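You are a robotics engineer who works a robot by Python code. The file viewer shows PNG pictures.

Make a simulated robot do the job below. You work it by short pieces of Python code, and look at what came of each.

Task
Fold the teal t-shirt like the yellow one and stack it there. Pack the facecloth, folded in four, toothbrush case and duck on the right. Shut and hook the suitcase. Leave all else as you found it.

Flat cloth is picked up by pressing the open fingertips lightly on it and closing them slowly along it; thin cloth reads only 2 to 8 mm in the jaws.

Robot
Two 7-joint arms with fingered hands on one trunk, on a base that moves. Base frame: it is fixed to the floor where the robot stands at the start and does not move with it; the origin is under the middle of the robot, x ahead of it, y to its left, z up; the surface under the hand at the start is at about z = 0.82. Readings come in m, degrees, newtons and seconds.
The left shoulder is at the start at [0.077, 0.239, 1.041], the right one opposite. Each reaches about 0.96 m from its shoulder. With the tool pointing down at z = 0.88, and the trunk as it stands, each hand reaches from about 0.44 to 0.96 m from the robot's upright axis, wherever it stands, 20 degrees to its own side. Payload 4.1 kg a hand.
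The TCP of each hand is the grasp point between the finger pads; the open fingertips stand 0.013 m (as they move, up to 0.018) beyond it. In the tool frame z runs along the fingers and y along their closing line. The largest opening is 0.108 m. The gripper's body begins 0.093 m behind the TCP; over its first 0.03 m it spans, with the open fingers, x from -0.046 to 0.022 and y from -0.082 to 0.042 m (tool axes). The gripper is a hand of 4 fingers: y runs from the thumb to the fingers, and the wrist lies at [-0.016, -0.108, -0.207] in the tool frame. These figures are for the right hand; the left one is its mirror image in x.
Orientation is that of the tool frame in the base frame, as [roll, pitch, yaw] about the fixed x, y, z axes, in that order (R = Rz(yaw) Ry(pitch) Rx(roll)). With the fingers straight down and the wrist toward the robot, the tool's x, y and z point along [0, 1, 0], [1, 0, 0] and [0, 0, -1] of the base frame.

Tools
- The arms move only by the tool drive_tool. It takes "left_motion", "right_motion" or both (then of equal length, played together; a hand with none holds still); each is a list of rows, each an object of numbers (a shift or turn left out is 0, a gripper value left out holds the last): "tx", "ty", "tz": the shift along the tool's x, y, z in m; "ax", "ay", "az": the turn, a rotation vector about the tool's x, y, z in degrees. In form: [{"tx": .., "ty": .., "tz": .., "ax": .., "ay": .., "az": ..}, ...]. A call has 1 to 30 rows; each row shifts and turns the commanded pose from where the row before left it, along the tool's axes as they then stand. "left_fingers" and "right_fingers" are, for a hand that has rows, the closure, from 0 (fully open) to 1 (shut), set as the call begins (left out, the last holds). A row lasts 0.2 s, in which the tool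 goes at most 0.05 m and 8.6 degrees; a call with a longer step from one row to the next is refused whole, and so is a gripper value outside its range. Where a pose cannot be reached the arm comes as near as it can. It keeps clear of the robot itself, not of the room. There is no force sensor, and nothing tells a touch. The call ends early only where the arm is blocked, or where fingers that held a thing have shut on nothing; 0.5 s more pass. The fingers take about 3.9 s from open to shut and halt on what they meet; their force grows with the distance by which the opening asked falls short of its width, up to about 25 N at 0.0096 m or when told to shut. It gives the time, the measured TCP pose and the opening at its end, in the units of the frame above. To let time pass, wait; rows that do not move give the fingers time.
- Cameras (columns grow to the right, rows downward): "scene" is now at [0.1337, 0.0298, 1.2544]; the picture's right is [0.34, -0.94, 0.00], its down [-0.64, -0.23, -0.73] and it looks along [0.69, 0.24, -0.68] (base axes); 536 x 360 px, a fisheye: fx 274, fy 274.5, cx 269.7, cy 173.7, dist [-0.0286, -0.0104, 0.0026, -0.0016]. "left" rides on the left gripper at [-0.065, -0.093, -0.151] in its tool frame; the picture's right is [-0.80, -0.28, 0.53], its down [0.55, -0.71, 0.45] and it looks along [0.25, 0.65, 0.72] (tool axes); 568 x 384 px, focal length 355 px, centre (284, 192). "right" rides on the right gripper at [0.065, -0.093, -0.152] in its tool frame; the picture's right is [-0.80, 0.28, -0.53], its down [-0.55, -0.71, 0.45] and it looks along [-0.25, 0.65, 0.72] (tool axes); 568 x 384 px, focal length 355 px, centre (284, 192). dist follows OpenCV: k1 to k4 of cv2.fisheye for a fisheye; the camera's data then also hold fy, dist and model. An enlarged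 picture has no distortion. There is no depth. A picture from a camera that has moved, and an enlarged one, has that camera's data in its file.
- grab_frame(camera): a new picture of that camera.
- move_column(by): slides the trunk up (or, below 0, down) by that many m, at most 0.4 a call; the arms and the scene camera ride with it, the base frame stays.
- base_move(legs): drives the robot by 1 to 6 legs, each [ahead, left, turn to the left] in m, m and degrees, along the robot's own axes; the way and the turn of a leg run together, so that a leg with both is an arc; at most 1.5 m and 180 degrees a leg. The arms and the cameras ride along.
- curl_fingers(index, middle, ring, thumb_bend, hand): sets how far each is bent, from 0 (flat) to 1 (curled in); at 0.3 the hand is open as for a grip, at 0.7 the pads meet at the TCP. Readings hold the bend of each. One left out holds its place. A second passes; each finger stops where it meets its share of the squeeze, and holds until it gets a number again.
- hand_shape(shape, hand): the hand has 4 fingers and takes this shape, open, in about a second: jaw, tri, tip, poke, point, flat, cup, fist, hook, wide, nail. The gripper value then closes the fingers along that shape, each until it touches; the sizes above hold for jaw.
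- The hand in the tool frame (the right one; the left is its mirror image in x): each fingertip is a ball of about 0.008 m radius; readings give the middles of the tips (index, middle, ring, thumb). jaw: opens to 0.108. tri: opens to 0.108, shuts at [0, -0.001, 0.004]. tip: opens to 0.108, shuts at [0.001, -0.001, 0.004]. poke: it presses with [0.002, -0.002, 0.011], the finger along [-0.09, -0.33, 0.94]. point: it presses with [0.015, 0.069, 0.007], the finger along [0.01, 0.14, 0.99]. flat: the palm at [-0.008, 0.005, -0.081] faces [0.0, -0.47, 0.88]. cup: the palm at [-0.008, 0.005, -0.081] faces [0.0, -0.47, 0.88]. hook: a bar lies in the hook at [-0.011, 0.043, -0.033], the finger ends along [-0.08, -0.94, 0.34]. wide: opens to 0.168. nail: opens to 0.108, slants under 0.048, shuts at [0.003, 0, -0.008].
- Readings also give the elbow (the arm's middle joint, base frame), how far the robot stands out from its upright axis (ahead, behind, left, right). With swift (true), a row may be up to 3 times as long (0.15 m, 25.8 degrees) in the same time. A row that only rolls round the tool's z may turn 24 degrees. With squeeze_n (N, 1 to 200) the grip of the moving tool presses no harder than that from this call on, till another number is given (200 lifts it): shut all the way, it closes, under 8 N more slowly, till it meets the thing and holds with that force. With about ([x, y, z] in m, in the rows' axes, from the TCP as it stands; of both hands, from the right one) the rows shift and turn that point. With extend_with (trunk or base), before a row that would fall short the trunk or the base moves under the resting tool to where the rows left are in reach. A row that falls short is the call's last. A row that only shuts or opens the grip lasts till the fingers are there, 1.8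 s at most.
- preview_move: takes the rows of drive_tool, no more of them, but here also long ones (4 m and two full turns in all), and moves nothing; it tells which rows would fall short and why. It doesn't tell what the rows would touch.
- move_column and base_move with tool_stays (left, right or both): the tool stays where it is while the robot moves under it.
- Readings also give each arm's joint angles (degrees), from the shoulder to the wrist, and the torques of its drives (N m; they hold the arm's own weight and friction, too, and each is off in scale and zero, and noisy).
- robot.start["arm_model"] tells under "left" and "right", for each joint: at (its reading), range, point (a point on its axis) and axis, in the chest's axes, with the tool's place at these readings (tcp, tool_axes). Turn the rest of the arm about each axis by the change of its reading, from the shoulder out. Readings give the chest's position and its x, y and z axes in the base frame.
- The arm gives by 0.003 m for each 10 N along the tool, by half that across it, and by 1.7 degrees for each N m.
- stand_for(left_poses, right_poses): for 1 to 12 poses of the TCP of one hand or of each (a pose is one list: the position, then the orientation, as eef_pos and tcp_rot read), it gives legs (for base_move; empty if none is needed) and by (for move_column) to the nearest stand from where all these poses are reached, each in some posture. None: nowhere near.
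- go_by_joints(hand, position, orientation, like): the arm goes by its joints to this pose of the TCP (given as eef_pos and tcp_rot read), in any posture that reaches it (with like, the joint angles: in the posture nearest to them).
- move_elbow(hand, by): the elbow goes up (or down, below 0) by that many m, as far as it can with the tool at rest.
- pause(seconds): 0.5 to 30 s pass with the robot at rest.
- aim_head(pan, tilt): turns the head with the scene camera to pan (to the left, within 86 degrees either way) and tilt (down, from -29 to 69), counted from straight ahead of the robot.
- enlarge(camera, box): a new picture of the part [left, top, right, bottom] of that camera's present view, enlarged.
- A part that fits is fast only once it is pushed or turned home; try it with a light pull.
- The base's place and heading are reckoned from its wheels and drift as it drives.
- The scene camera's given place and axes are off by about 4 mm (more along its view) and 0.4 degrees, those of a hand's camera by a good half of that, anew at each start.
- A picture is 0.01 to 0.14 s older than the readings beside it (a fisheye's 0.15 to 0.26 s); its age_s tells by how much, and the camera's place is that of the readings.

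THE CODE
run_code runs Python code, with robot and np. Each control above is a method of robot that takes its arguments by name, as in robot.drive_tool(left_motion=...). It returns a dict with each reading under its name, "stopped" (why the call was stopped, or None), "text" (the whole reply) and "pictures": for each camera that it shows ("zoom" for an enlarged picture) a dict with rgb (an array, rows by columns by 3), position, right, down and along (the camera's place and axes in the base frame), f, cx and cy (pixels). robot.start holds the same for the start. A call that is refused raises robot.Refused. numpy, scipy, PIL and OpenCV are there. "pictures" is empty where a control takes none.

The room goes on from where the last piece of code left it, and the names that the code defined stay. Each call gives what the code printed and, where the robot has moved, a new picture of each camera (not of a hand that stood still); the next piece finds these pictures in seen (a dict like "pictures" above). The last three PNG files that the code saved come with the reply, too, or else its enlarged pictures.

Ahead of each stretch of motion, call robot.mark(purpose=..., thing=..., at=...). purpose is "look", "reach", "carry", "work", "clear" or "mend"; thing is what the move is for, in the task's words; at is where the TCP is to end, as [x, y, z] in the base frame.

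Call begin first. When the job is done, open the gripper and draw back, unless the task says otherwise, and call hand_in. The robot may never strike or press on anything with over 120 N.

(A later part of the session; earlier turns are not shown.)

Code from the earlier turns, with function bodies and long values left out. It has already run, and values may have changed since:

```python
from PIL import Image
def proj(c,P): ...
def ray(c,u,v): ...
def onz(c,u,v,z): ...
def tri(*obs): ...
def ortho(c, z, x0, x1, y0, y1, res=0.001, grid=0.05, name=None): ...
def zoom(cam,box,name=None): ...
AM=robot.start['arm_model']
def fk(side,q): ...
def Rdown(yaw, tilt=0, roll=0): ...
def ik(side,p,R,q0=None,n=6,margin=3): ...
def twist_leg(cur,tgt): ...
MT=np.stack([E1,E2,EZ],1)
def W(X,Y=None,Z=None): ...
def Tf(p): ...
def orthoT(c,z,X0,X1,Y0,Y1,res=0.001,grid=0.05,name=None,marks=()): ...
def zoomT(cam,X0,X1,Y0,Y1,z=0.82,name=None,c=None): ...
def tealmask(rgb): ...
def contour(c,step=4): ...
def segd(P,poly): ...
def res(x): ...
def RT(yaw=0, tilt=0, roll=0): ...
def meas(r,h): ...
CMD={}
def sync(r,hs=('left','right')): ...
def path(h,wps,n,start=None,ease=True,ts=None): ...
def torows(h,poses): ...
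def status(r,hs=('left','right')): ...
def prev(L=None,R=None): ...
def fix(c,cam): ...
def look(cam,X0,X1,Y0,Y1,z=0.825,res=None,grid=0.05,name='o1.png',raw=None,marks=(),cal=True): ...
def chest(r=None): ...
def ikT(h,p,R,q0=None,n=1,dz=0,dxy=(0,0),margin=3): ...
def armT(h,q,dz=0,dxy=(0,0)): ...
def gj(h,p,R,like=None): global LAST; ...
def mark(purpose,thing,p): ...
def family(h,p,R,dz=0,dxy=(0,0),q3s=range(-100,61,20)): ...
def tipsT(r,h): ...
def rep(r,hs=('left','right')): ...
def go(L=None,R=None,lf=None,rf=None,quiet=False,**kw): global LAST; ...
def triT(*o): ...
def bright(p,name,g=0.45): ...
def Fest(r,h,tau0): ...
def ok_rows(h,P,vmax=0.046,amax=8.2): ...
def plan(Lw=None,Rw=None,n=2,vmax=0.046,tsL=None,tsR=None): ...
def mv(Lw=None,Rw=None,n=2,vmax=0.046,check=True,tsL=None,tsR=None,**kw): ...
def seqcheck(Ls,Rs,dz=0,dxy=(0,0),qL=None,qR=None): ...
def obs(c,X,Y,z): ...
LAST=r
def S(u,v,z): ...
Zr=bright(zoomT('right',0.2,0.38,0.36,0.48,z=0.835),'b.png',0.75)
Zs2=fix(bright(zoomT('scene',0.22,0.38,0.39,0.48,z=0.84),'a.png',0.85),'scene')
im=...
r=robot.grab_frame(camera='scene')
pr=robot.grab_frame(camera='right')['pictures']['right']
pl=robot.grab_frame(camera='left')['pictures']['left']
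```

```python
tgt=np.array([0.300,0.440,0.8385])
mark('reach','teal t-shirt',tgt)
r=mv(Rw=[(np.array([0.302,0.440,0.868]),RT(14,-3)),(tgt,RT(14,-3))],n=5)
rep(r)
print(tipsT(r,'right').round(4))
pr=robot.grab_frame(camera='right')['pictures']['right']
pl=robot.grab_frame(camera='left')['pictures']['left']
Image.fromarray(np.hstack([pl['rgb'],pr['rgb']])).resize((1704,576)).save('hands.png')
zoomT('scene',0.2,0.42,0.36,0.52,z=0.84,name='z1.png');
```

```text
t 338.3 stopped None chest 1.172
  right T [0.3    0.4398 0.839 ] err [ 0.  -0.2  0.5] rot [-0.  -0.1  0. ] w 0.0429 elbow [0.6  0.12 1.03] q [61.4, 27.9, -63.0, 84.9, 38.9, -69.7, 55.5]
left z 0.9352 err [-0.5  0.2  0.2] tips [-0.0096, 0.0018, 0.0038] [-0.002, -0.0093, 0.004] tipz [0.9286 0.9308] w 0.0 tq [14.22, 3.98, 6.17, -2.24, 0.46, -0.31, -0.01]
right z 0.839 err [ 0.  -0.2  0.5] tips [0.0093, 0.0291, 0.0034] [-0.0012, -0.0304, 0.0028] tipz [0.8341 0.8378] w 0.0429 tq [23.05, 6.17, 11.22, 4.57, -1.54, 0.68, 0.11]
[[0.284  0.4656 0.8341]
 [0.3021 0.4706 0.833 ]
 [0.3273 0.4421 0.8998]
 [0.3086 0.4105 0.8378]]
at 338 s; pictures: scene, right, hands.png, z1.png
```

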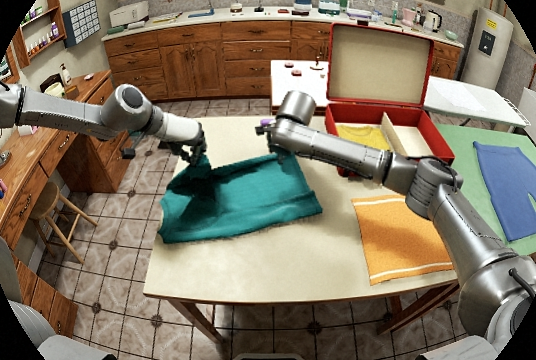

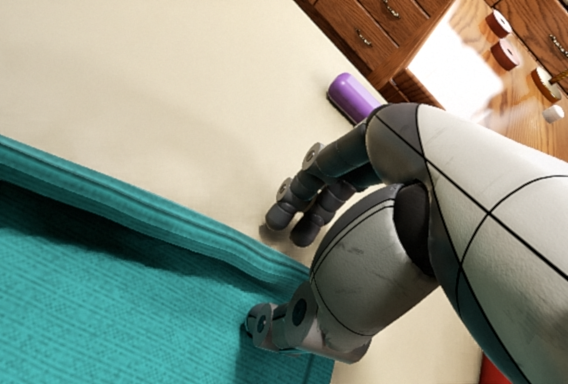

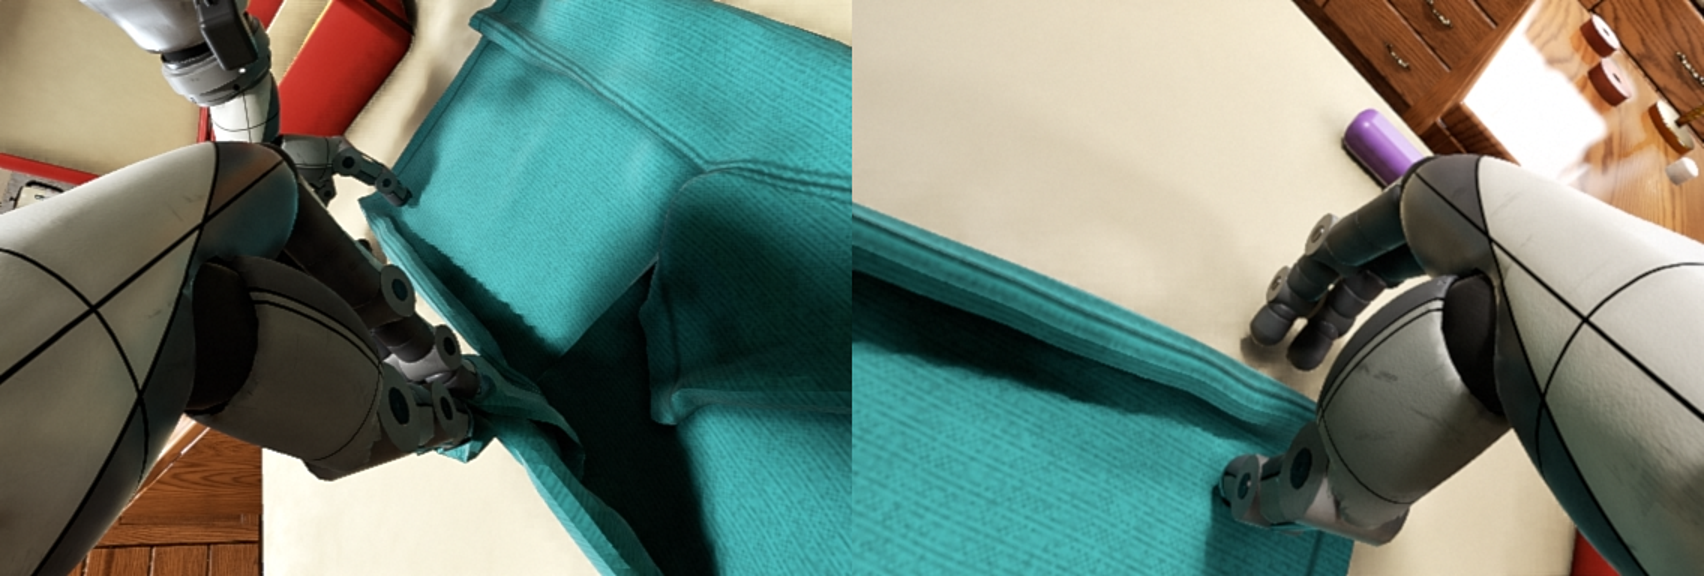

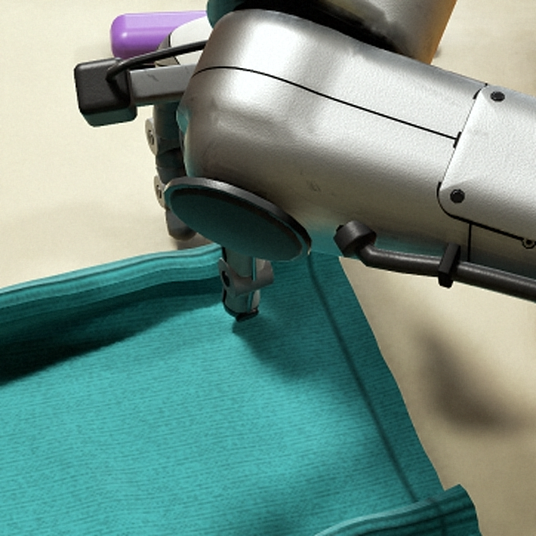

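```python
tgt=np.array([0.300,0.440,0.8368])
mark('work','teal t-shirt',tgt)
r=go(R=[(tgt,RT(14,-2))]*1+[(tgt,RT(14,-2))]*7,rf=1.0,squeeze_n=14)
rep(r)
print(tipsT(r,'right').round(4))
pr=robot.grab_frame(camera='right')['pictures']['right']
pl=robot.grab_frame(camera='left')['pictures']['left']
Image.fromarray(np.hstack([pl['rgb'],pr['rgb']])).resize((1704,576)).save('hands.png')
zoomT('scene',0.2,0.42,0.36,0.52,z=0.84,name='z1.png');
```

```text
t 340.4 stopped None chest 1.17
  right T [0.2994 0.4397 0.8372] err [-0.6 -0.3  0.4] rot [ 0.   0.1 -0. ] w 0.0 elbow [0.6  0.12 1.03] q [61.4, 28.5, -64.0, 85.7, 38.1, -68.6, 56.8]
left z 0.9352 err [-0.4  0.2  0.2] tips [-0.0096, 0.0018, 0.0038] [-0.002, -0.0093, 0.004] tipz [0.9286 0.9308] w 0.0 tq [14.44, 4.14, 6.13, -2.34, 0.43, -0.3, 0.03]
right z 0.8372 err [-0.6 -0.3  0.4] tips [0.0108, 0.0044, 0.0044] [0.0009, -0.0107, 0.0035] tipz [0.8327 0.8341] w 0.0 tq [23.49, 6.13, 10.77, 4.1, -1.38, 0.66, 0.04]
[[0.2879 0.4412 0.8327]
 [0.3065 0.4468 0.8321]
 [0.3271 0.4409 0.8978]
 [0.3012 0.429  0.8341]]
at 341 s; pictures: scene, right, hands.png, z1.png
```

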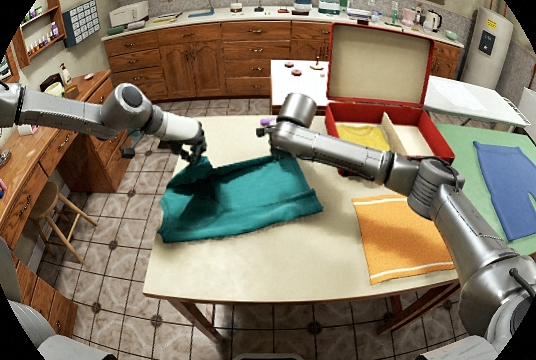

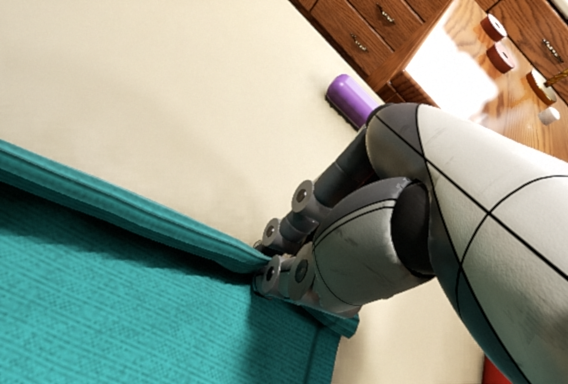

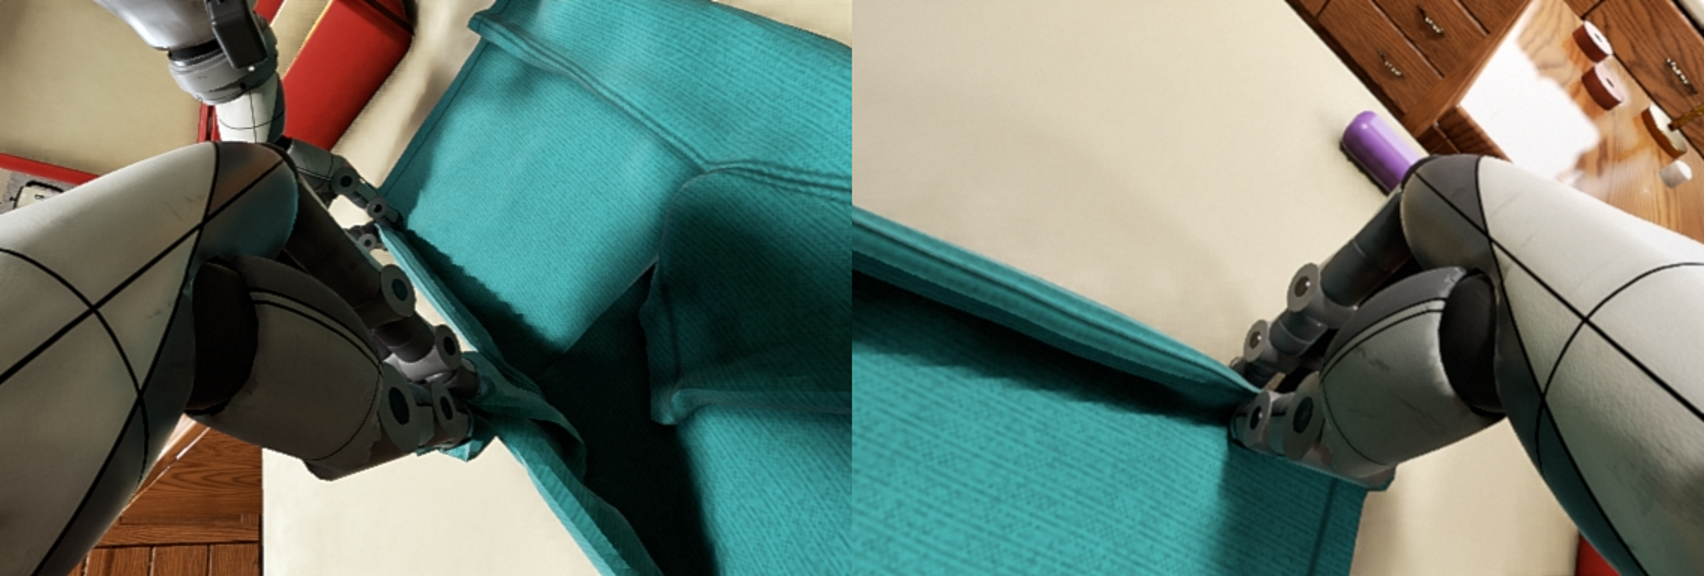

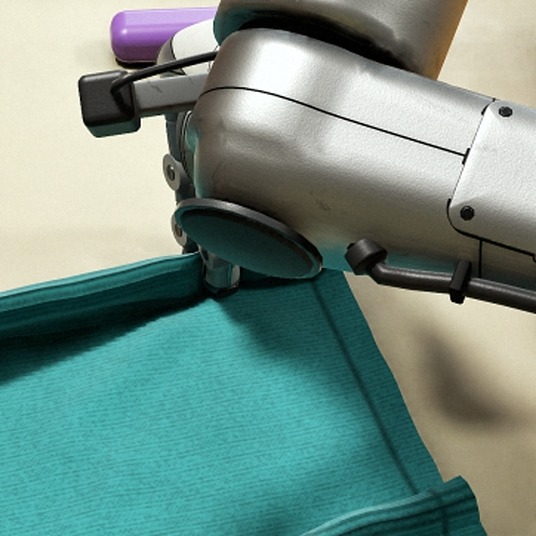

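```python
eR=S(0.336,0.135,0.862); eL=S(0.10,0.085,0.875)
mark('work','teal t-shirt',eR)
r=mv(Lw=[(S(0.10,0.162,0.935),RT(-80,0,18)),(S(0.10,0.125,0.918),RT(-80,0,22)),(eL,RT(-80,0,28))],
     Rw=[(S(0.335,0.222,0.862),RT(14,2)),(S(0.336,0.180,0.882),RT(14,12)),(eR,RT(14,24))],n=10)
rep(r)
ps=look('scene',-0.05,0.5,0.05,0.6,z=0.825,name='o1.png',raw='raw1.png')
pr=robot.grab_frame(camera='right')['pictures']['right']
pl=robot.grab_frame(camera='left')['pictures']['left']
Image.fromarray(np.hstack([pl['rgb'],pr['rgb']])).resize((1704,576)).save('hands.png')
```

```text
t 344.6 stopped None chest 1.17
  left T [0.1038 0.2406 0.8752] err [-0.4  1.   0.2] rot [-0.  -0.1 -0.2] w 0.0 elbow [-0.21  0.05  1.3 ] q [100.4, 65.7, -137.4, 121.1, -32.5, -16.4, 88.3]
  right T [0.3237 0.3386 0.8628] err [-0.1 -0.7  0.8] rot [0.1 0.1 0.1] w 0.0 elbow [0.69 0.04 0.96] q [42.5, 38.1, -65.2, 115.4, -3.8, -69.5, 74.7]
left z 0.8752 err [-0.4  1.   0.2] tips [-0.0096, 0.0018, 0.0038] [-0.002, -0.0093, 0.004] tipz [0.8674 0.8707] w 0.0 tq [12.59, 4.27, 4.94, 0.22, -0.01, -0.49, -0.01]
right z 0.8628 err [-0.1 -0.7  0.8] tips [0.0094, 0.0042, 0.0051] [0.0004, -0.0079, 0.0046] tipz [0.8599 0.8554] w 0.0 tq [16.58, 5.77, 9.48, 5.51, -1.5, 0.37, 0.08]
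at 345 s; pictures: scene, right, left, raw1.png, o1.png, hands.png
```

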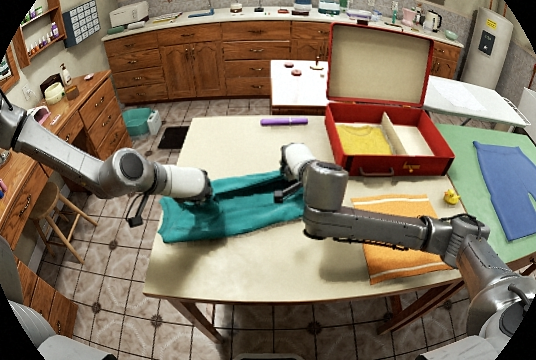

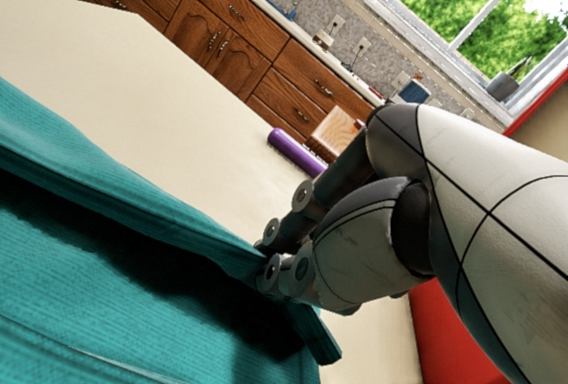

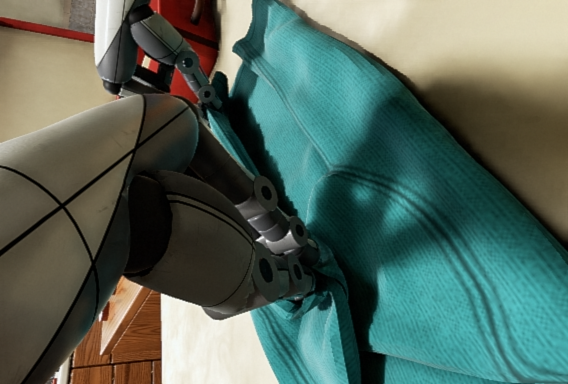

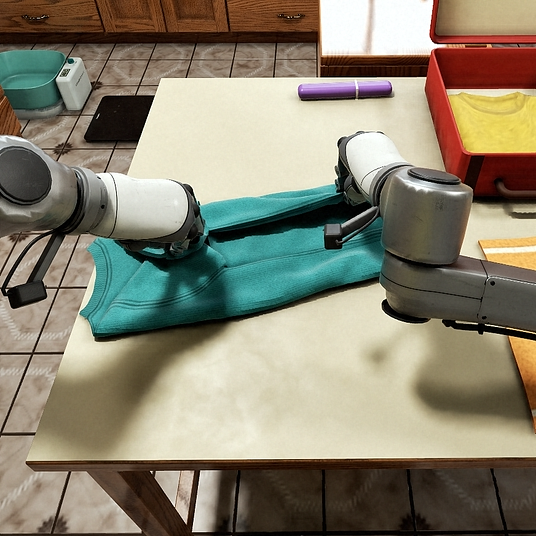

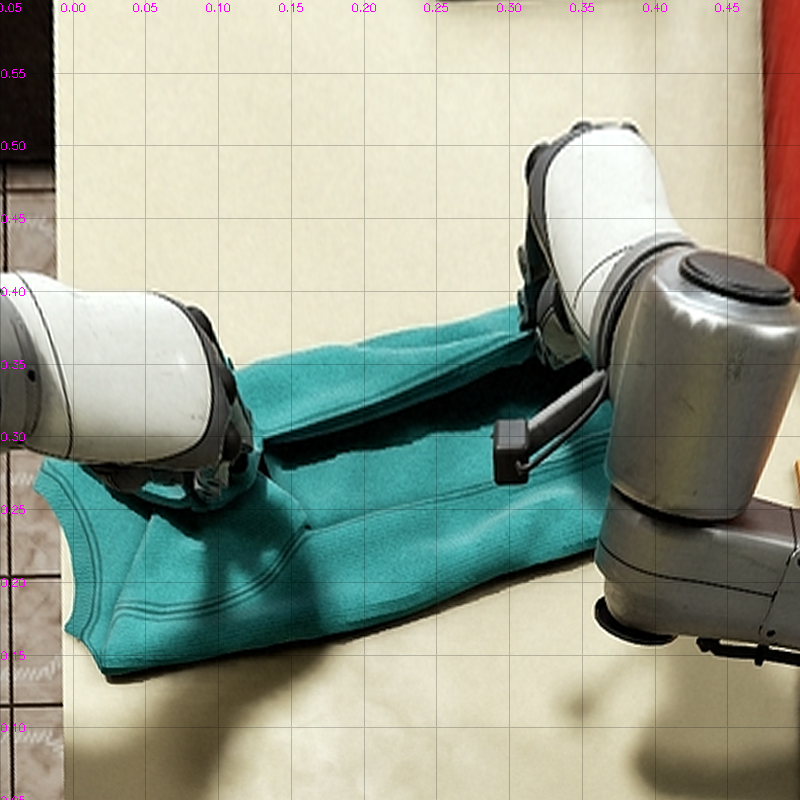

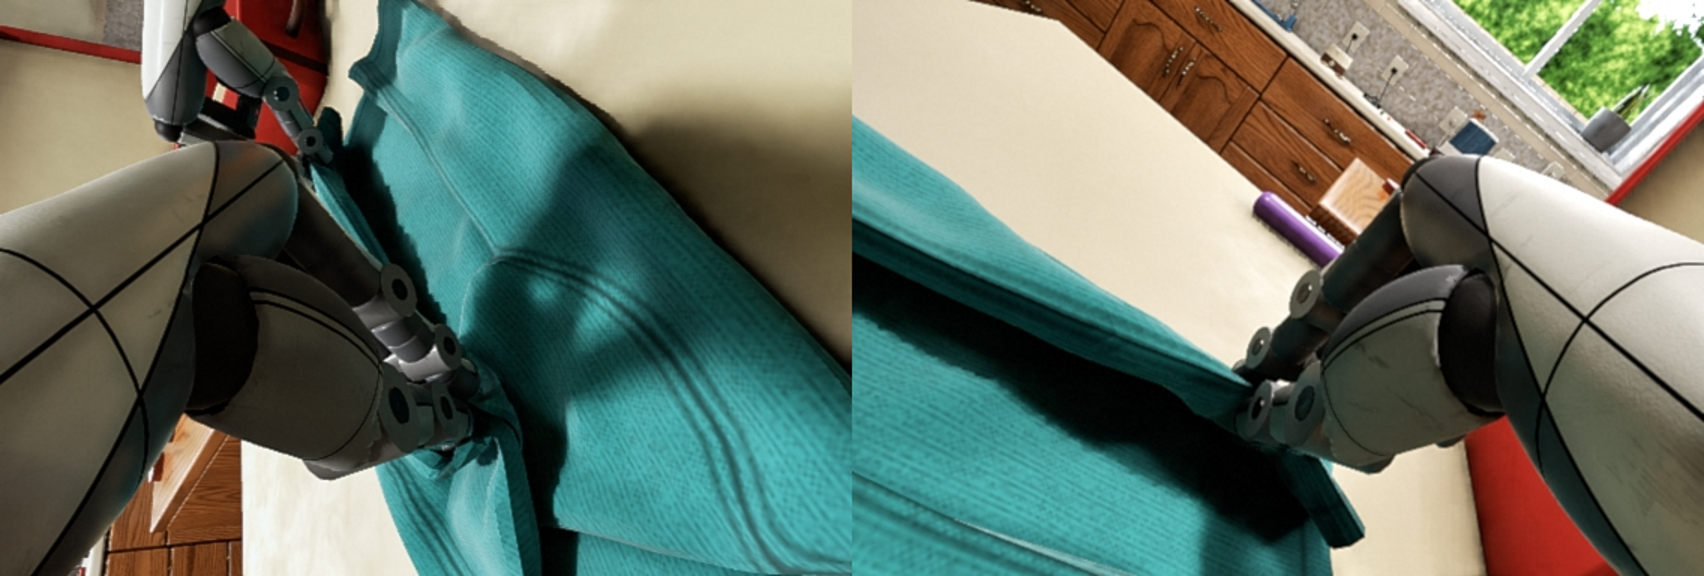

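```python
eR=S(0.336,0.124,0.850); eL=S(0.10,0.066,0.857)
mark('work','teal t-shirt',eR)
r=mv(Lw=[(eL,RT(-80,0,28))],Rw=[(eR,RT(14,26))],n=3,quiet=True)
rep(r)
uR=S(0.336,0.108,0.885); uL=S(0.10,0.055,0.895)
mark('clear','teal t-shirt',uR)
L=[(eL,RT(-80,0,28))]*5+path('left',[(uL,RT(-80,0,26))],4)
R=[(eR,RT(14,26))]*5+path('right',[(S(0.336,0.114,0.861),RT(14,25)),(uR,RT(14,22))],4)
r=go(L,R,lf=0.6,rf=0.62)
rep(r)
ps=look('scene',-0.05,0.5,0.05,0.6,z=0.825,name='o1.png',raw='raw1.png')
pr=robot.grab_frame(camera='right')['pictures']['right']
pl=robot.grab_frame(camera='left')['pictures']['left']
Image.fromarray(np.hstack([pl['rgb'],pr['rgb']])).resize((1704,576)).save('hands.png')
```

```text
left z 0.8575 err [0.2 0.4 0.5] tips [-0.0096, 0.0018, 0.0038] [-0.002, -0.0093, 0.004] tipz [0.8497 0.853 ] w 0.0 tq [12.22, 3.77, 4.16, 0.78, -0.02, -0.49, -0.02]
right z 0.85 err [ 0.6 -0.2  0. ] tips [0.0094, 0.0042, 0.0051] [0.0004, -0.0079, 0.0046] tipz [0.8472 0.8424] w 0.0 tq [16.29, 5.6, 9.96, 5.78, -1.52, 0.35, 0.11]
t 349.1 stopped None chest 1.17
  left T [0.1106 0.2107 0.8951] err [-0.2  0.5  0.1] rot [-0.1  0.  -0.1] w 0.0432 elbow [-0.21  0.04  1.32] q [105.4, 67.0, -141.2, 127.3, -28.9, -17.7, 86.6]
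  right T [0.3301 0.3124 0.8853] err [ 0.5 -0.6  0.3] rot [ 0.  -0.3 -0. ] w 0.0413 elbow [0.7  0.04 0.97] q [43.3, 39.9, -64.6, 122.4, -0.2, -75.8, 73.6]
left z 0.8951 err [-0.2  0.5  0.1] tips [-0.0088, 0.0298, 0.005] [0.0015, -0.0295, 0.0031] tipz [0.8868 0.8929] w 0.0432 tq [12.41, 1.83, 4.41, -0.1, -0.04, -0.47, 0.07]
right z 0.8853 err [ 0.5 -0.6  0.3] tips [0.0089, 0.0276, 0.005] [-0.0021, -0.0284, 0.003] tipz [0.891  0.8719] w 0.0413 tq [16.88, 4.68, 9.98, 5.04, -1.56, 0.43, 0.14]
at 349 s; pictures: scene, right, left, raw1.png, o1.png, hands.png
```

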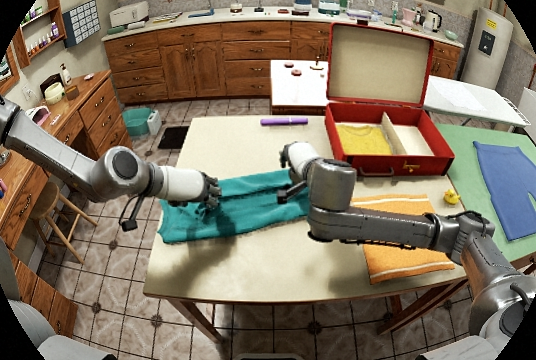

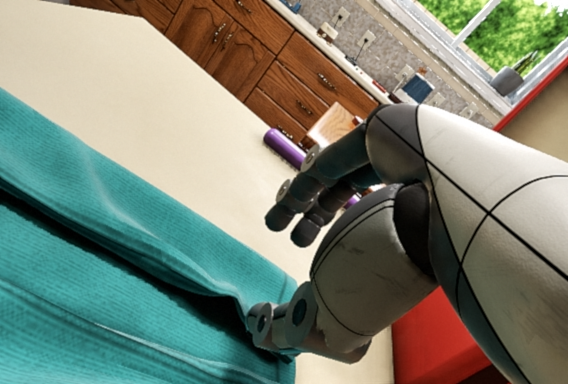

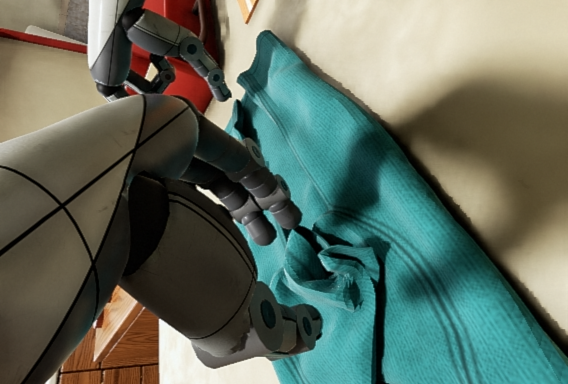

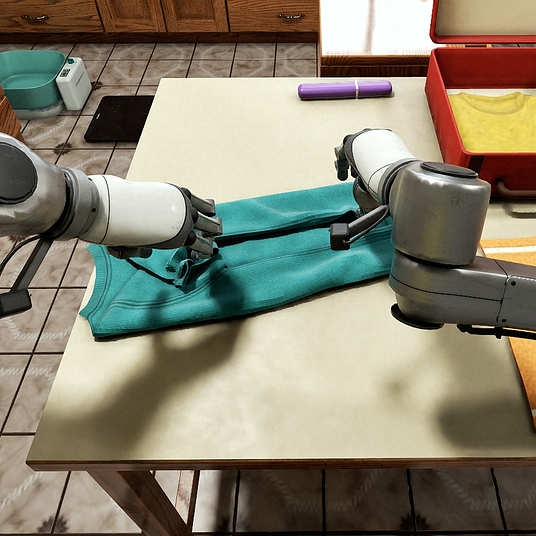

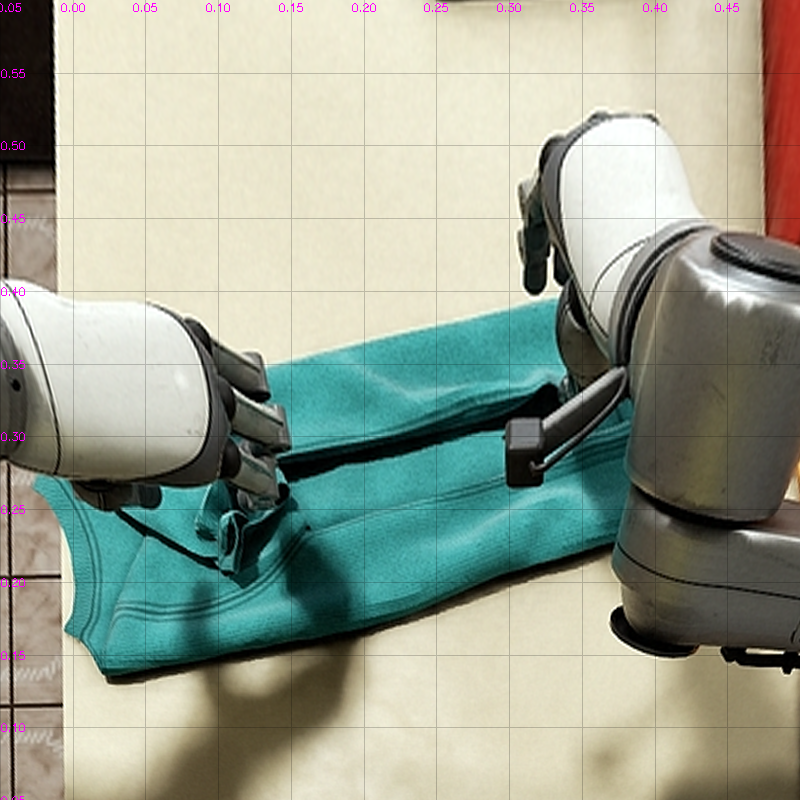

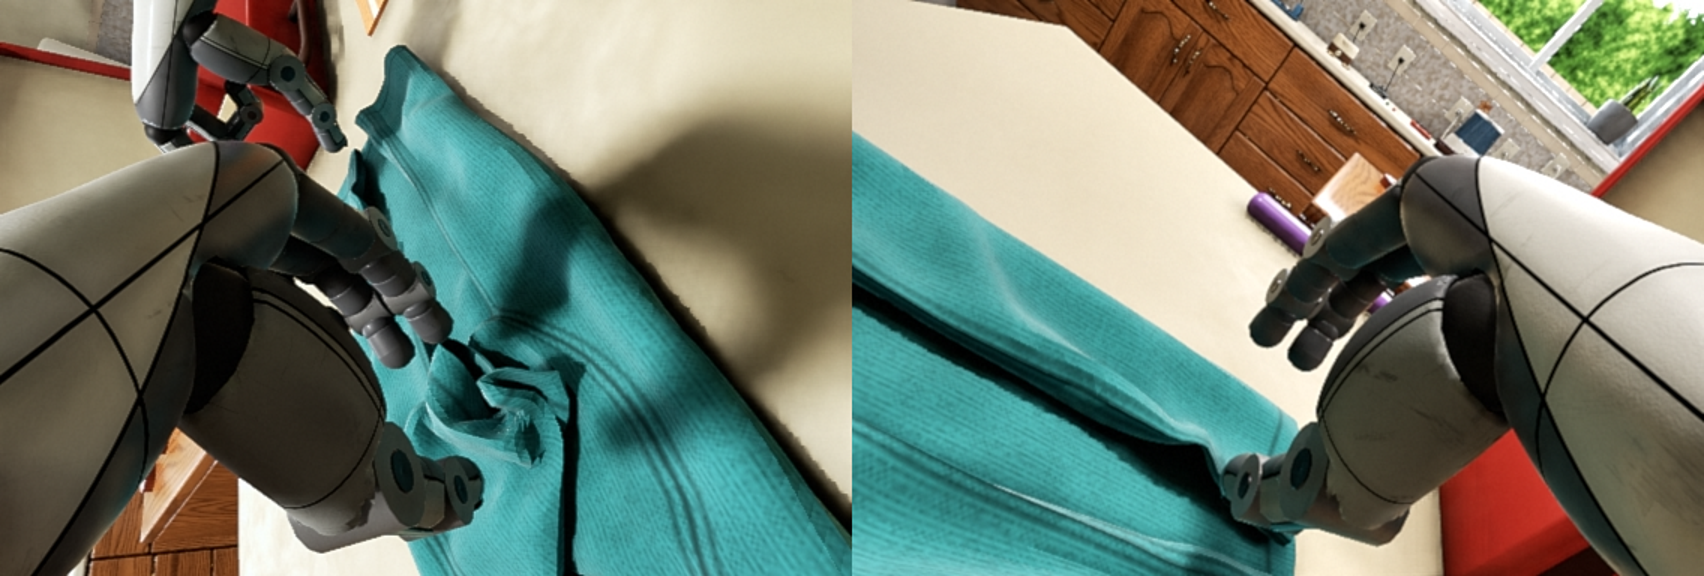

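```python
a=zoom('left',[250,190,410,350])
b=zoomT('scene',0.04,0.2,0.17,0.3,z=0.84)
c=zoom('left',[200,10,340,150])
print(a['rgb'].shape,b['rgb'].shape,c['rgb'].shape)
ims=[Image.fromarray(x['rgb']).resize((600,600)) for x in (a,b,c)]
Image.fromarray(np.hstack([np.array(i) for i in ims])).save('z1.png')
```

```text
(384, 568, 3) (536, 536, 3) (384, 568, 3)
at 349 s; pictures: z1.png
```

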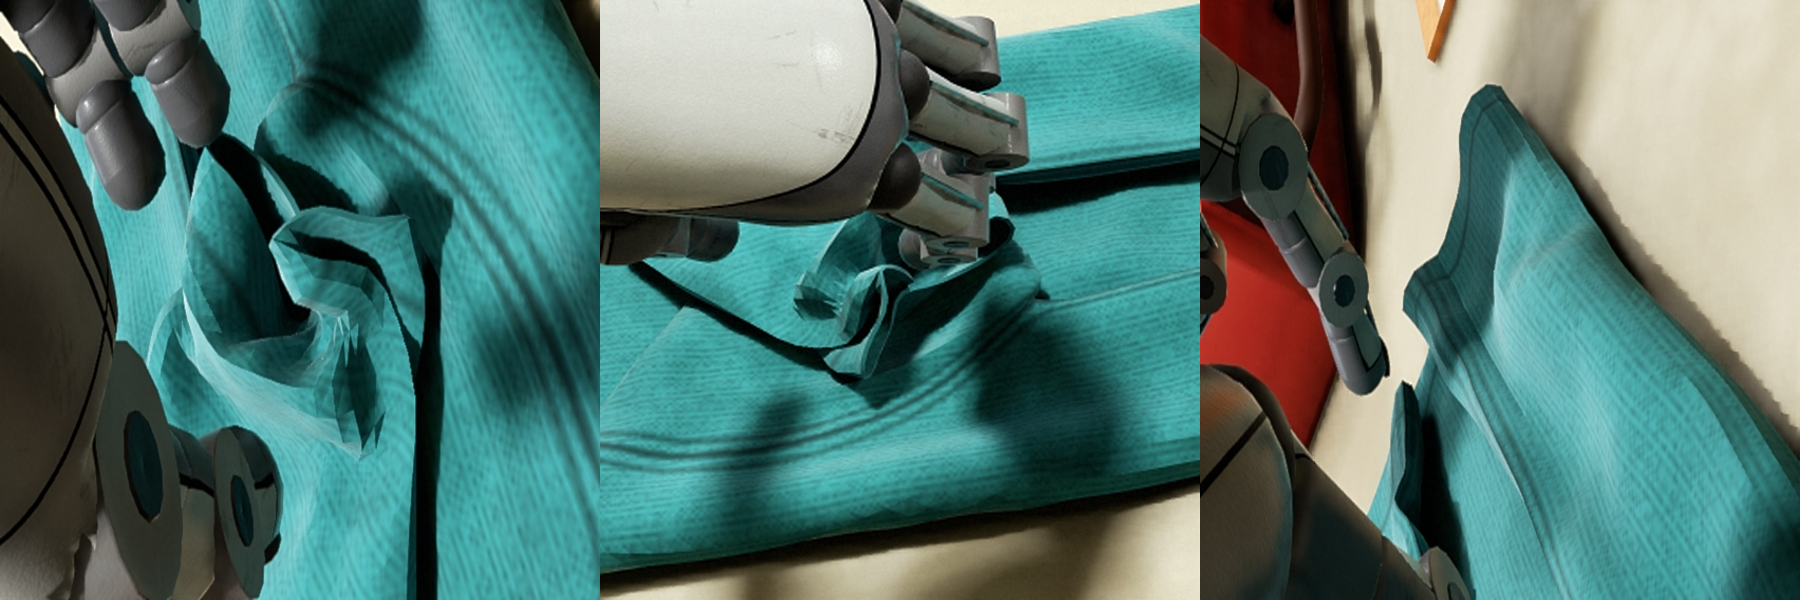

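```python
print(LAST['left_joint angles'],LAST['right_joint angles'])
print(np.array(AM['left']['range']).T, np.array(AM['right']['range']).T)
Ls=[(S(0.25,0.045,0.92),RT(-77.5,0,22)),(S(0.39,0.045,0.86),RT(-77.5,10,22)),(S(0.33,0.045,0.96),RT(-77.5,10,22)),(S(0.2,0.045,1.0),RT(-77.5,15,22)),(S(0.08,0.045,0.95),RT(-77.5,20,22)),(S(0.01,0.045,0.87),RT(-77.5,25,22))]
for roll in (0,-10,-20):
  for yaw in (102.5,90):
    print(roll,yaw)
    Rs=[(S(0.38,0.135,0.87),RT(60,10,roll)),(S(0.38,0.135,0.84),RT(yaw,10,roll)),(S(0.33,0.135,0.96),RT(yaw,5,roll)),(S(0.2,0.135,1.0),RT(yaw,0,roll)),(S(0.08,0.135,0.95),RT(yaw,-5,roll)),(S(0.01,0.135,0.87),RT(yaw,-10,roll))]
    seqcheck(Ls,Rs)
```

```text
[105.4, 67.0, -141.2, 127.3, -28.9, -17.7, 86.6] [43.3, 39.9, -64.6, 122.4, -0.2, -75.8, 73.6]
[[ -66.  -23. -147.    2. -164. -115. -172.]
 [ 170.  147.  147.  144.  164.  115.  172.]] [[ -66.  -23. -147.    2. -164. -115. -172.]
 [ 170.  147.  147.  144.  164.  115.  172.]]
0 102.5
0.0 [ 113.   44. -135.  123.   -5.  -23.   91.] 0.0 [ 56.  53. -64. 108.  68. -40.   7.] gap 0.17 elb [-0.07  0.11  1.36] [0.75 0.06 1.08]
0.0 [  97.   29. -122.  105.  -10.  -24.   93.] 0.0 [ 65.  43. -63.  79. 119. -64. -67.] gap 0.09 elb [0.   0.16 1.24] [0.69 0.11 1.09]
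0.0 [ 108.   43. -123.  118.   -6.  -21.   91.] 0.0 [ 76.  44. -63.  88. 116. -66. -49.] gap 0.09 elb [-0.06  0.12  1.33] [0.67 0.13 1.16]
0.0 [ 103.   68. -121.  128.  -16.   -9.   85.] 0.0 [ 86.  33. -67.  88. 110. -63. -33.] gap 0.09 elb [-0.21  0.03  1.32] [0.58 0.16 1.2 ]
0.0 [ 65.  87. -93. 127. -16.   6.  63.] 0.0 [ 92.  16. -77.  77. 107. -57. -28.] gap 0.09 elb [-0.31 -0.08  1.22] [0.46 0.17 1.2 ]
0.0 [ 37.  88. -77. 122.   6.  17.  27.] 0.0 [ 91.   0. -82.  61. 103. -57. -29.] gap 0.09 elb [-0.33 -0.13  1.16] [0.37 0.14 1.16]
0 90
0.0 [ 113.   44. -135.  123.   -5.  -23.   91.] 0.0 [ 56.  53. -64. 108.  68. -40.   7.] gap 0.17 elb [-0.07  0.11  1.36] [0.75 0.06 1.08]
0.0 [  97.   29. -122.  105.  -10.  -24.   93.] 0.0 [ 62.  47. -63.  89. 111. -52. -51.] gap 0.09 elb [0.   0.16 1.24] [0.71 0.1  1.09]
0.0 [ 108.   43. -123.  118.   -6.  -21.   91.] 0.0 [ 73.  48. -62.  96. 107. -58. -33.] gap 0.09 elb [-0.06  0.12  1.33] [0.7  0.12 1.15]
0.0 [ 103.   68. -121.  128.  -16.   -9.   85.] 0.0 [ 84.  35. -67.  95.  99. -59. -15.] gap 0.09 elb [-0.21  0.03  1.32] [0.6  0.16 1.19]
0.0 [ 65.  87. -93. 127. -16.   6.  63.] 0.0 [ 91.  18. -77.  84.  96. -54.  -8.] gap 0.09 elb [-0.31 -0.08  1.22] [0.48 0.17 1.2 ]
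0.0 [ 37.  88. -77. 122.   6.  17.  27.] 0.0 [ 90.   3. -82.  67.  93. -53.  -9.] gap 0.09 elb [-0.33 -0.13  1.16] [0.38 0.15 1.15]
-10 102.5
0.0 [ 113.   44. -135.  123.   -5.  -23.   91.] 0.0 [ 60.  55. -73. 112.  49. -36.  19.] gap 0.16 elb [-0.07  0.11  1.36] [0.76 0.07 1.1 ]
0.0 [  97.   29. -122.  105.  -10.  -24.   93.] 0.0 [ 66.  49. -69.  88. 118. -51. -71.] gap 0.09 elb [0.   0.16 1.24] [0.71 0.1  1.11]
0.0 [ 108.   43. -123.  118.   -6.  -21.   91.] 0.0 [ 77.  50. -68.  98. 112. -54. -50.] gap 0.09 elb [-0.06  0.12  1.33] [0.7  0.12 1.18]
0.0 [ 103.   68. -121.  128.  -16.   -9.   85.] 0.0 [ 88.  37. -73.  98. 102. -52. -30.] gap 0.09 elb [-0.21  0.03  1.32] [0.61 0.16 1.22]
0.0 [ 65.  87. -93. 127. -16.   6.  63.] 0.0 [ 95.  20. -84.  89.  96. -46. -19.] gap 0.09 elb [-0.31 -0.08  1.22] [0.48 0.17 1.22]
0.0 [ 37.  88. -77. 122.   6.  17.  27.] 0.0 [ 93.   5. -89.  75.  92. -45. -16.] gap 0.09 elb [-0.33 -0.13  1.16] [0.39 0.15 1.18]
-10 90
0.0 [ 113.   44. -135.  123.   -5.  -23.   91.] 0.0 [ 60.  55. -73. 112.  49. -36.  19.] gap 0.16 elb [-0.07  0.11  1.36] [0.76 0.07 1.1 ]
0.0 [  97.   29. -122.  105.  -10.  -24.   93.] 0.0 [ 65.  52. -72.  97. 107. -38. -51.] gap 0.08 elb [0.   0.16 1.24] [0.73 0.09 1.11]
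0.0 [ 108.   43. -123.  118.   -6.  -21.   91.] 0.0 [ 77.  52. -71. 105.  99. -45. -30.] gap 0.09 elb [-0.06  0.12  1.33] [0.72 0.11 1.18]
0.0 [ 103.   68. -121.  128.  -16.   -9.   85.] 0.0 [ 87.  39. -75. 104.  89. -49.  -9.] gap 0.09 elb [-0.21  0.03  1.32] [0.62 0.15 1.21]
0.0 [ 65.  87. -93. 127. -16.   6.  63.] 0.0 [ 92.  21. -83.  93.  81. -48.   3.] gap 0.09 elb [-0.31 -0.08  1.22] [0.49 0.17 1.21]
0.0 [ 37.  88. -77. 122.   6.  17.  27.] 0.0 [ 91.   5. -88.  78.  78. -48.   4.] gap 0.09 elb [-0.33 -0.13  1.16] [0.4  0.15 1.16]
-20 102.5
0.0 [ 113.   44. -135.  123.   -5.  -23.   91.] 0.0 [ 61.  55. -79. 114.  30. -37.  29.] gap 0.16 elb [-0.07  0.11  1.36] [0.76 0.07 1.1 ]
0.0 [  97.   29. -122.  105.  -10.  -24.   93.] 0.0 [ 67.  53. -75.  96. 117. -37. -75.] gap 0.08 elb [0.   0.16 1.24] [0.74 0.09 1.13]
0.0 [ 108.   43. -123.  118.   -6.  -21.   91.] 0.0 [ 78.  54. -74. 106. 104. -41. -49.] gap 0.09 elb [-0.06  0.12  1.33] [0.72 0.11 1.19]
0.0 [ 103.   68. -121.  128.  -16.   -9.   85.] 0.0 [ 88.  41. -77. 107.  88. -44. -22.] gap 0.09 elb [-0.21  0.03  1.32] [0.63 0.15 1.22]
0.0 [ 65.  87. -93. 127. -16.   6.  63.] 0.0 [ 94.  23. -87.  97.  76. -42.  -6.] gap 0.09 elb [-0.31 -0.08  1.22] [0.5  0.17 1.22]
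0.0 [ 37.  88. -77. 122.   6.  17.  27.] 0.0 [ 91.   8. -92.  84.  70. -42.  -1.] gap 0.09 elb [-0.33 -0.13  1.16] [0.41 0.16 1.17]
-20 90
0.0 [ 113.   44. -135.  123.   -5.  -23.   91.] 0.0 [ 61.  55. -79. 114.  30. -37.  29.] gap 0.16 elb [-0.07  0.11  1.36] [0.76 0.07 1.1 ]
0.0 [  97.   29. -122.  105.  -10.  -24.   93.] 0.0 [ 63.  55. -75. 105.  91. -29. -44.] gap 0.08 elb [0.   0.16 1.24] [0.75 0.08 1.11]
0.0 [ 108.   43. -123.  118.   -6.  -21.   91.] 0.0 [ 74.  55. -72. 113.  82. -40. -22.] gap 0.09 elb [-0.06  0.12  1.33] [0.73 0.1  1.17]
0.0 [ 103.   68. -121.  128.  -16.   -9.   85.] 0.0 [ 83.  39. -73. 110.  70. -51.  -1.] gap 0.09 elb [-0.21  0.03  1.32] [0.63 0.15 1.19]
0.0 [ 65.  87. -93. 127. -16.   6.  63.] 0.0 [ 88.  21. -82.  99.  62. -52.  11.] gap 0.09 elb [-0.31 -0.08  1.22] [0.5  0.17 1.18]
0.0 [ 37.  88. -77. 122.   6.  17.  27.] 0.0 [ 87.   6. -88.  84.  59. -52.  13.] gap 0.09 elb [-0.33 -0.13  1.16] [0.41 0.15 1.14]
at 349 s; pictures: none, as the robot has not moved
```

```python
tR=S(0.39,0.14,0.885); tL=S(0.22,0.04,0.93)
mark('reach','teal t-shirt',tR)
r=mv(Lw=[(S(0.14,0.045,0.925),RT(-78,3,24)),(tL,RT(-77.5,5,22))],Rw=[(S(0.36,0.12,0.905),RT(55,14,-4)),(tR,RT(100,6,-4))],n=12,lf=0.35,rf=0.35)
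ps=look('scene',0.2,0.5,0.17,0.47,z=0.828,name='o1.png',raw='raw1.png')
pr=robot.grab_frame(camera='right')['pictures']['right']
pl=robot.grab_frame(camera='left')['pictures']['left']
Image.fromarray(np.hstack([pl['rgb'],pr['rgb']])).resize((1704,576)).save('hands.png')
```

```text
t 353.0 stopped None chest 1.17
  left T [0.232  0.2224 0.9304] err [0.9 0.8 0.4] rot [-0.3 -0.   0.1] w 0.0699 elbow [-0.13  0.09  1.34] q [109.9, 52.8, -134.1, 125.8, -17.6, -21.0, 94.5]
  right T [0.3754 0.3554 0.8855] err [-0.  -0.5  0.5] rot [ 0.1 -0.   0. ] w 0.0697 elbow [0.71 0.11 1.16] q [74.9, 50.5, -74.7, 88.1, 122.6, -53.7, -62.6]
at 353 s; pictures: scene, right, left, raw1.png, o1.png, hands.png
```

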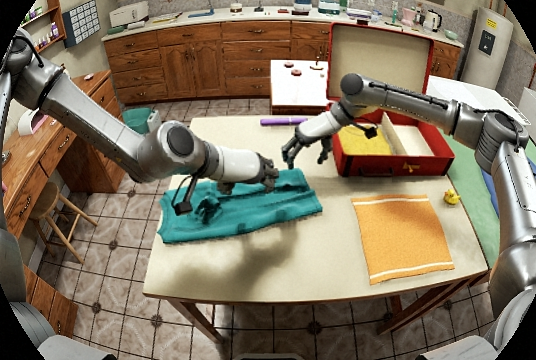

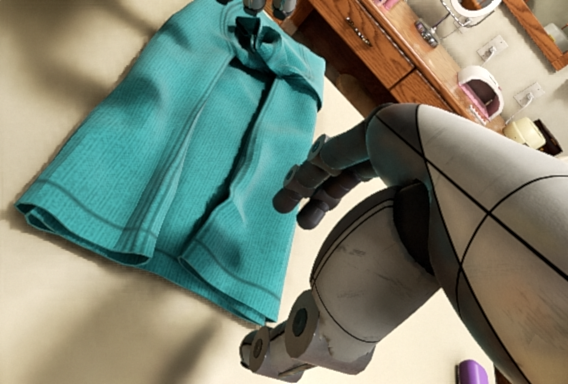

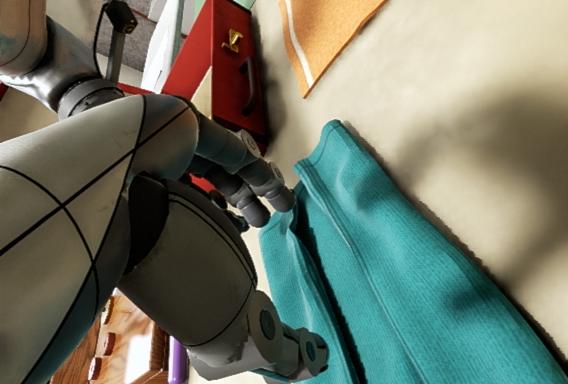

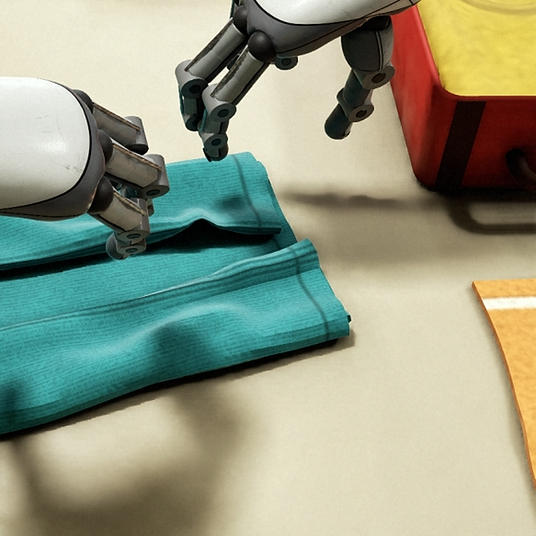

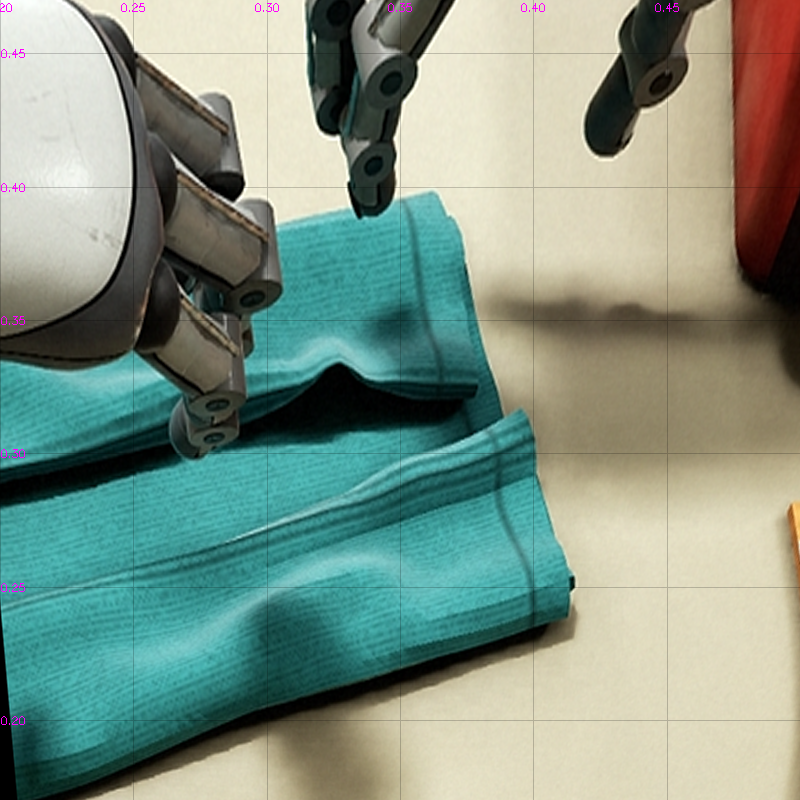

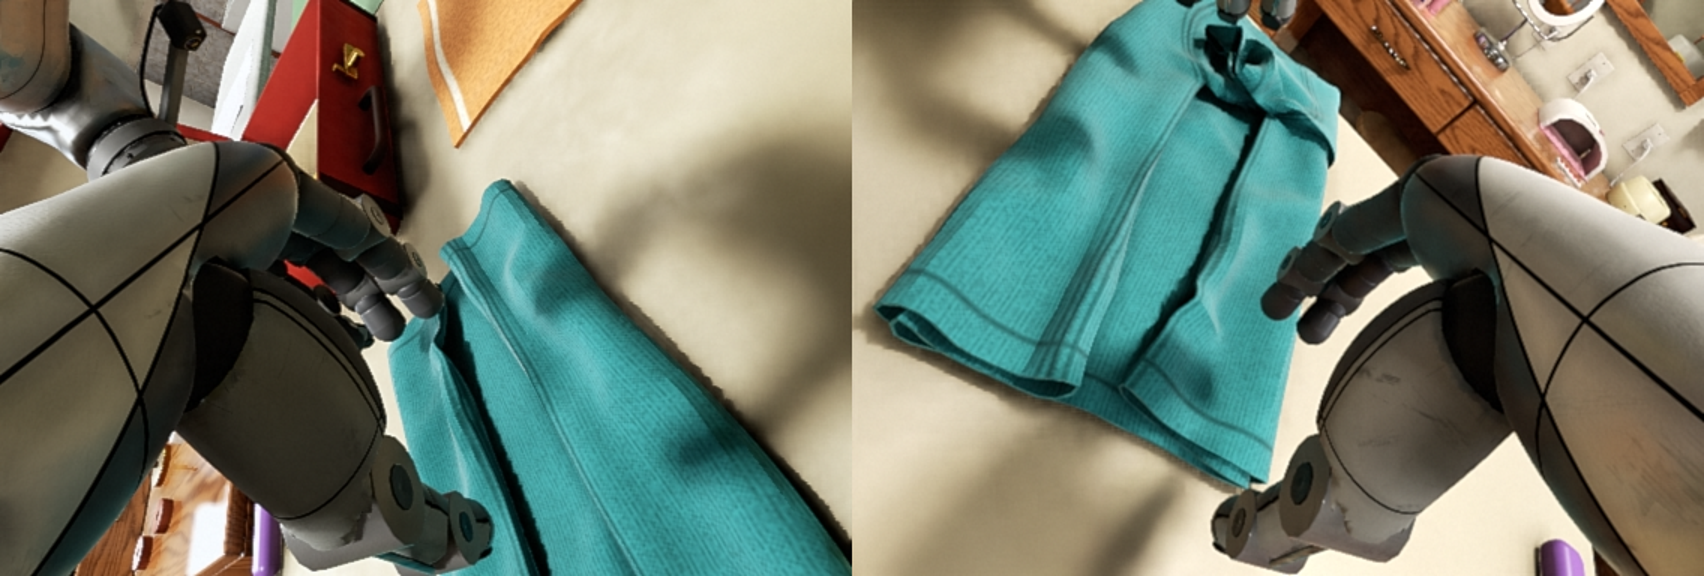

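```python
def tipz(h,R,w,shape='jaw'):
    s=1 if h=='right' else -1
    T=np.array([[0.0092*s,w/2+0.0078,0.004],[-0.0098*s,w/2+0.0083,0.0042],[-0.002*s,-w/2-0.0085,0.003]])
    return (MT.T@R@T.T).T
def solve_pinch(h,yaw,roll,w,zf,zt):
    best=None
    for t in np.arange(-30,30,0.1):
        d=tipz(h,RT(yaw,t,roll),w)[:,2]; e=(d[:2].min()-d[2])-(zf-zt)
        if best is None or abs(e)<best[0]: best=(abs(e),t,zt+0.008-d[2])
    return best[1],best[2]
tLt,zL=solve_pinch('left',-75,12,0.06,0.8225,0.8295); tRt,zR=solve_pinch('right',105,-2,0.06,0.8295,0.8225)
print(tLt,zL,tRt,zR)
pL=S(0.377,0.043,zL); pR=S(0.371,0.135,zR)
mark('reach','teal t-shirt',pR)
Lw=[(S(0.33,0.04,0.90),RT(-76,-2,15)),(S(0.375,0.043,0.865),RT(-75,tLt,12)),(pL,RT(-75,tLt,12))]
Rw=[(S(0.375,0.136,0.862),RT(104,tRt,-2)),(pR,RT(105,tRt,-2))]
r=mv(Lw,Rw,n=10,lf=0.445,rf=0.445)
rep(r); print(tipsT(r,'left').round(4),tipsT(r,'right').round(4))
def hands(g=1):
    global pr,pl
    pr=robot.grab_frame(camera='right')['pictures']['right']
    pl=robot.grab_frame(camera='left')['pictures']['left']
    Image.fromarray(np.hstack([pl['rgb'],pr['rgb']])).resize((1704,576)).save('hands.png')
hands()
zoomT('scene',0.28,0.47,0.2,0.42,z=0.83,name='z1.png');
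```

```text
-2.7999999999996135 0.8381754981216848 6.300000000000516 0.837632464751162
t 356.2 stopped None chest 1.171
  left T [0.383  0.2594 0.8389] err [-0.7  1.   0.7] rot [ 0.   0.1 -0. ] w 0.0602 elbow [0.07 0.15 1.3 ] q [108.5, 21.4, -132.2, 101.3, 5.6, -13.9, 100.9]
  right T [0.3576 0.3464 0.838 ] err [-0.4 -0.5  0.4] rot [-0.1  0.2 -0.1] w 0.0602 elbow [0.68 0.12 1.13] q [71.6, 44.5, -74.1, 82.0, 122.8, -57.4, -68.7]
left z 0.8389 err [-0.7  1.   0.7] tips [-0.009, 0.0374, 0.0049] [0.0039, -0.0376, 0.0031] tipz [0.8304 0.8385] w 0.0602 tq [15.23, 9.42, 4.43, -2.72, -0.08, -0.3, -0.05]
right z 0.838 err [-0.4 -0.5  0.4] tips [0.0094, 0.0372, 0.004] [-0.0045, -0.0381, 0.0034] tipz [0.8379 0.8305] w 0.0602 tq [23.58, 8.37, 10.33, 0.29, -0.12, 0.52, 0.11]
[[0.4207 0.2618 0.8304]
 [0.4164 0.2791 0.8348]
 [0.4129 0.2966 0.8427]
 [0.3455 0.2535 0.8385]] [[0.3239 0.3276 0.8379]
 [0.3181 0.3468 0.8391]
 [0.3654 0.3743 0.8973]
 [0.3925 0.3607 0.8305]]
at 356 s; pictures: scene, right, left, hands.png, z1.png
```

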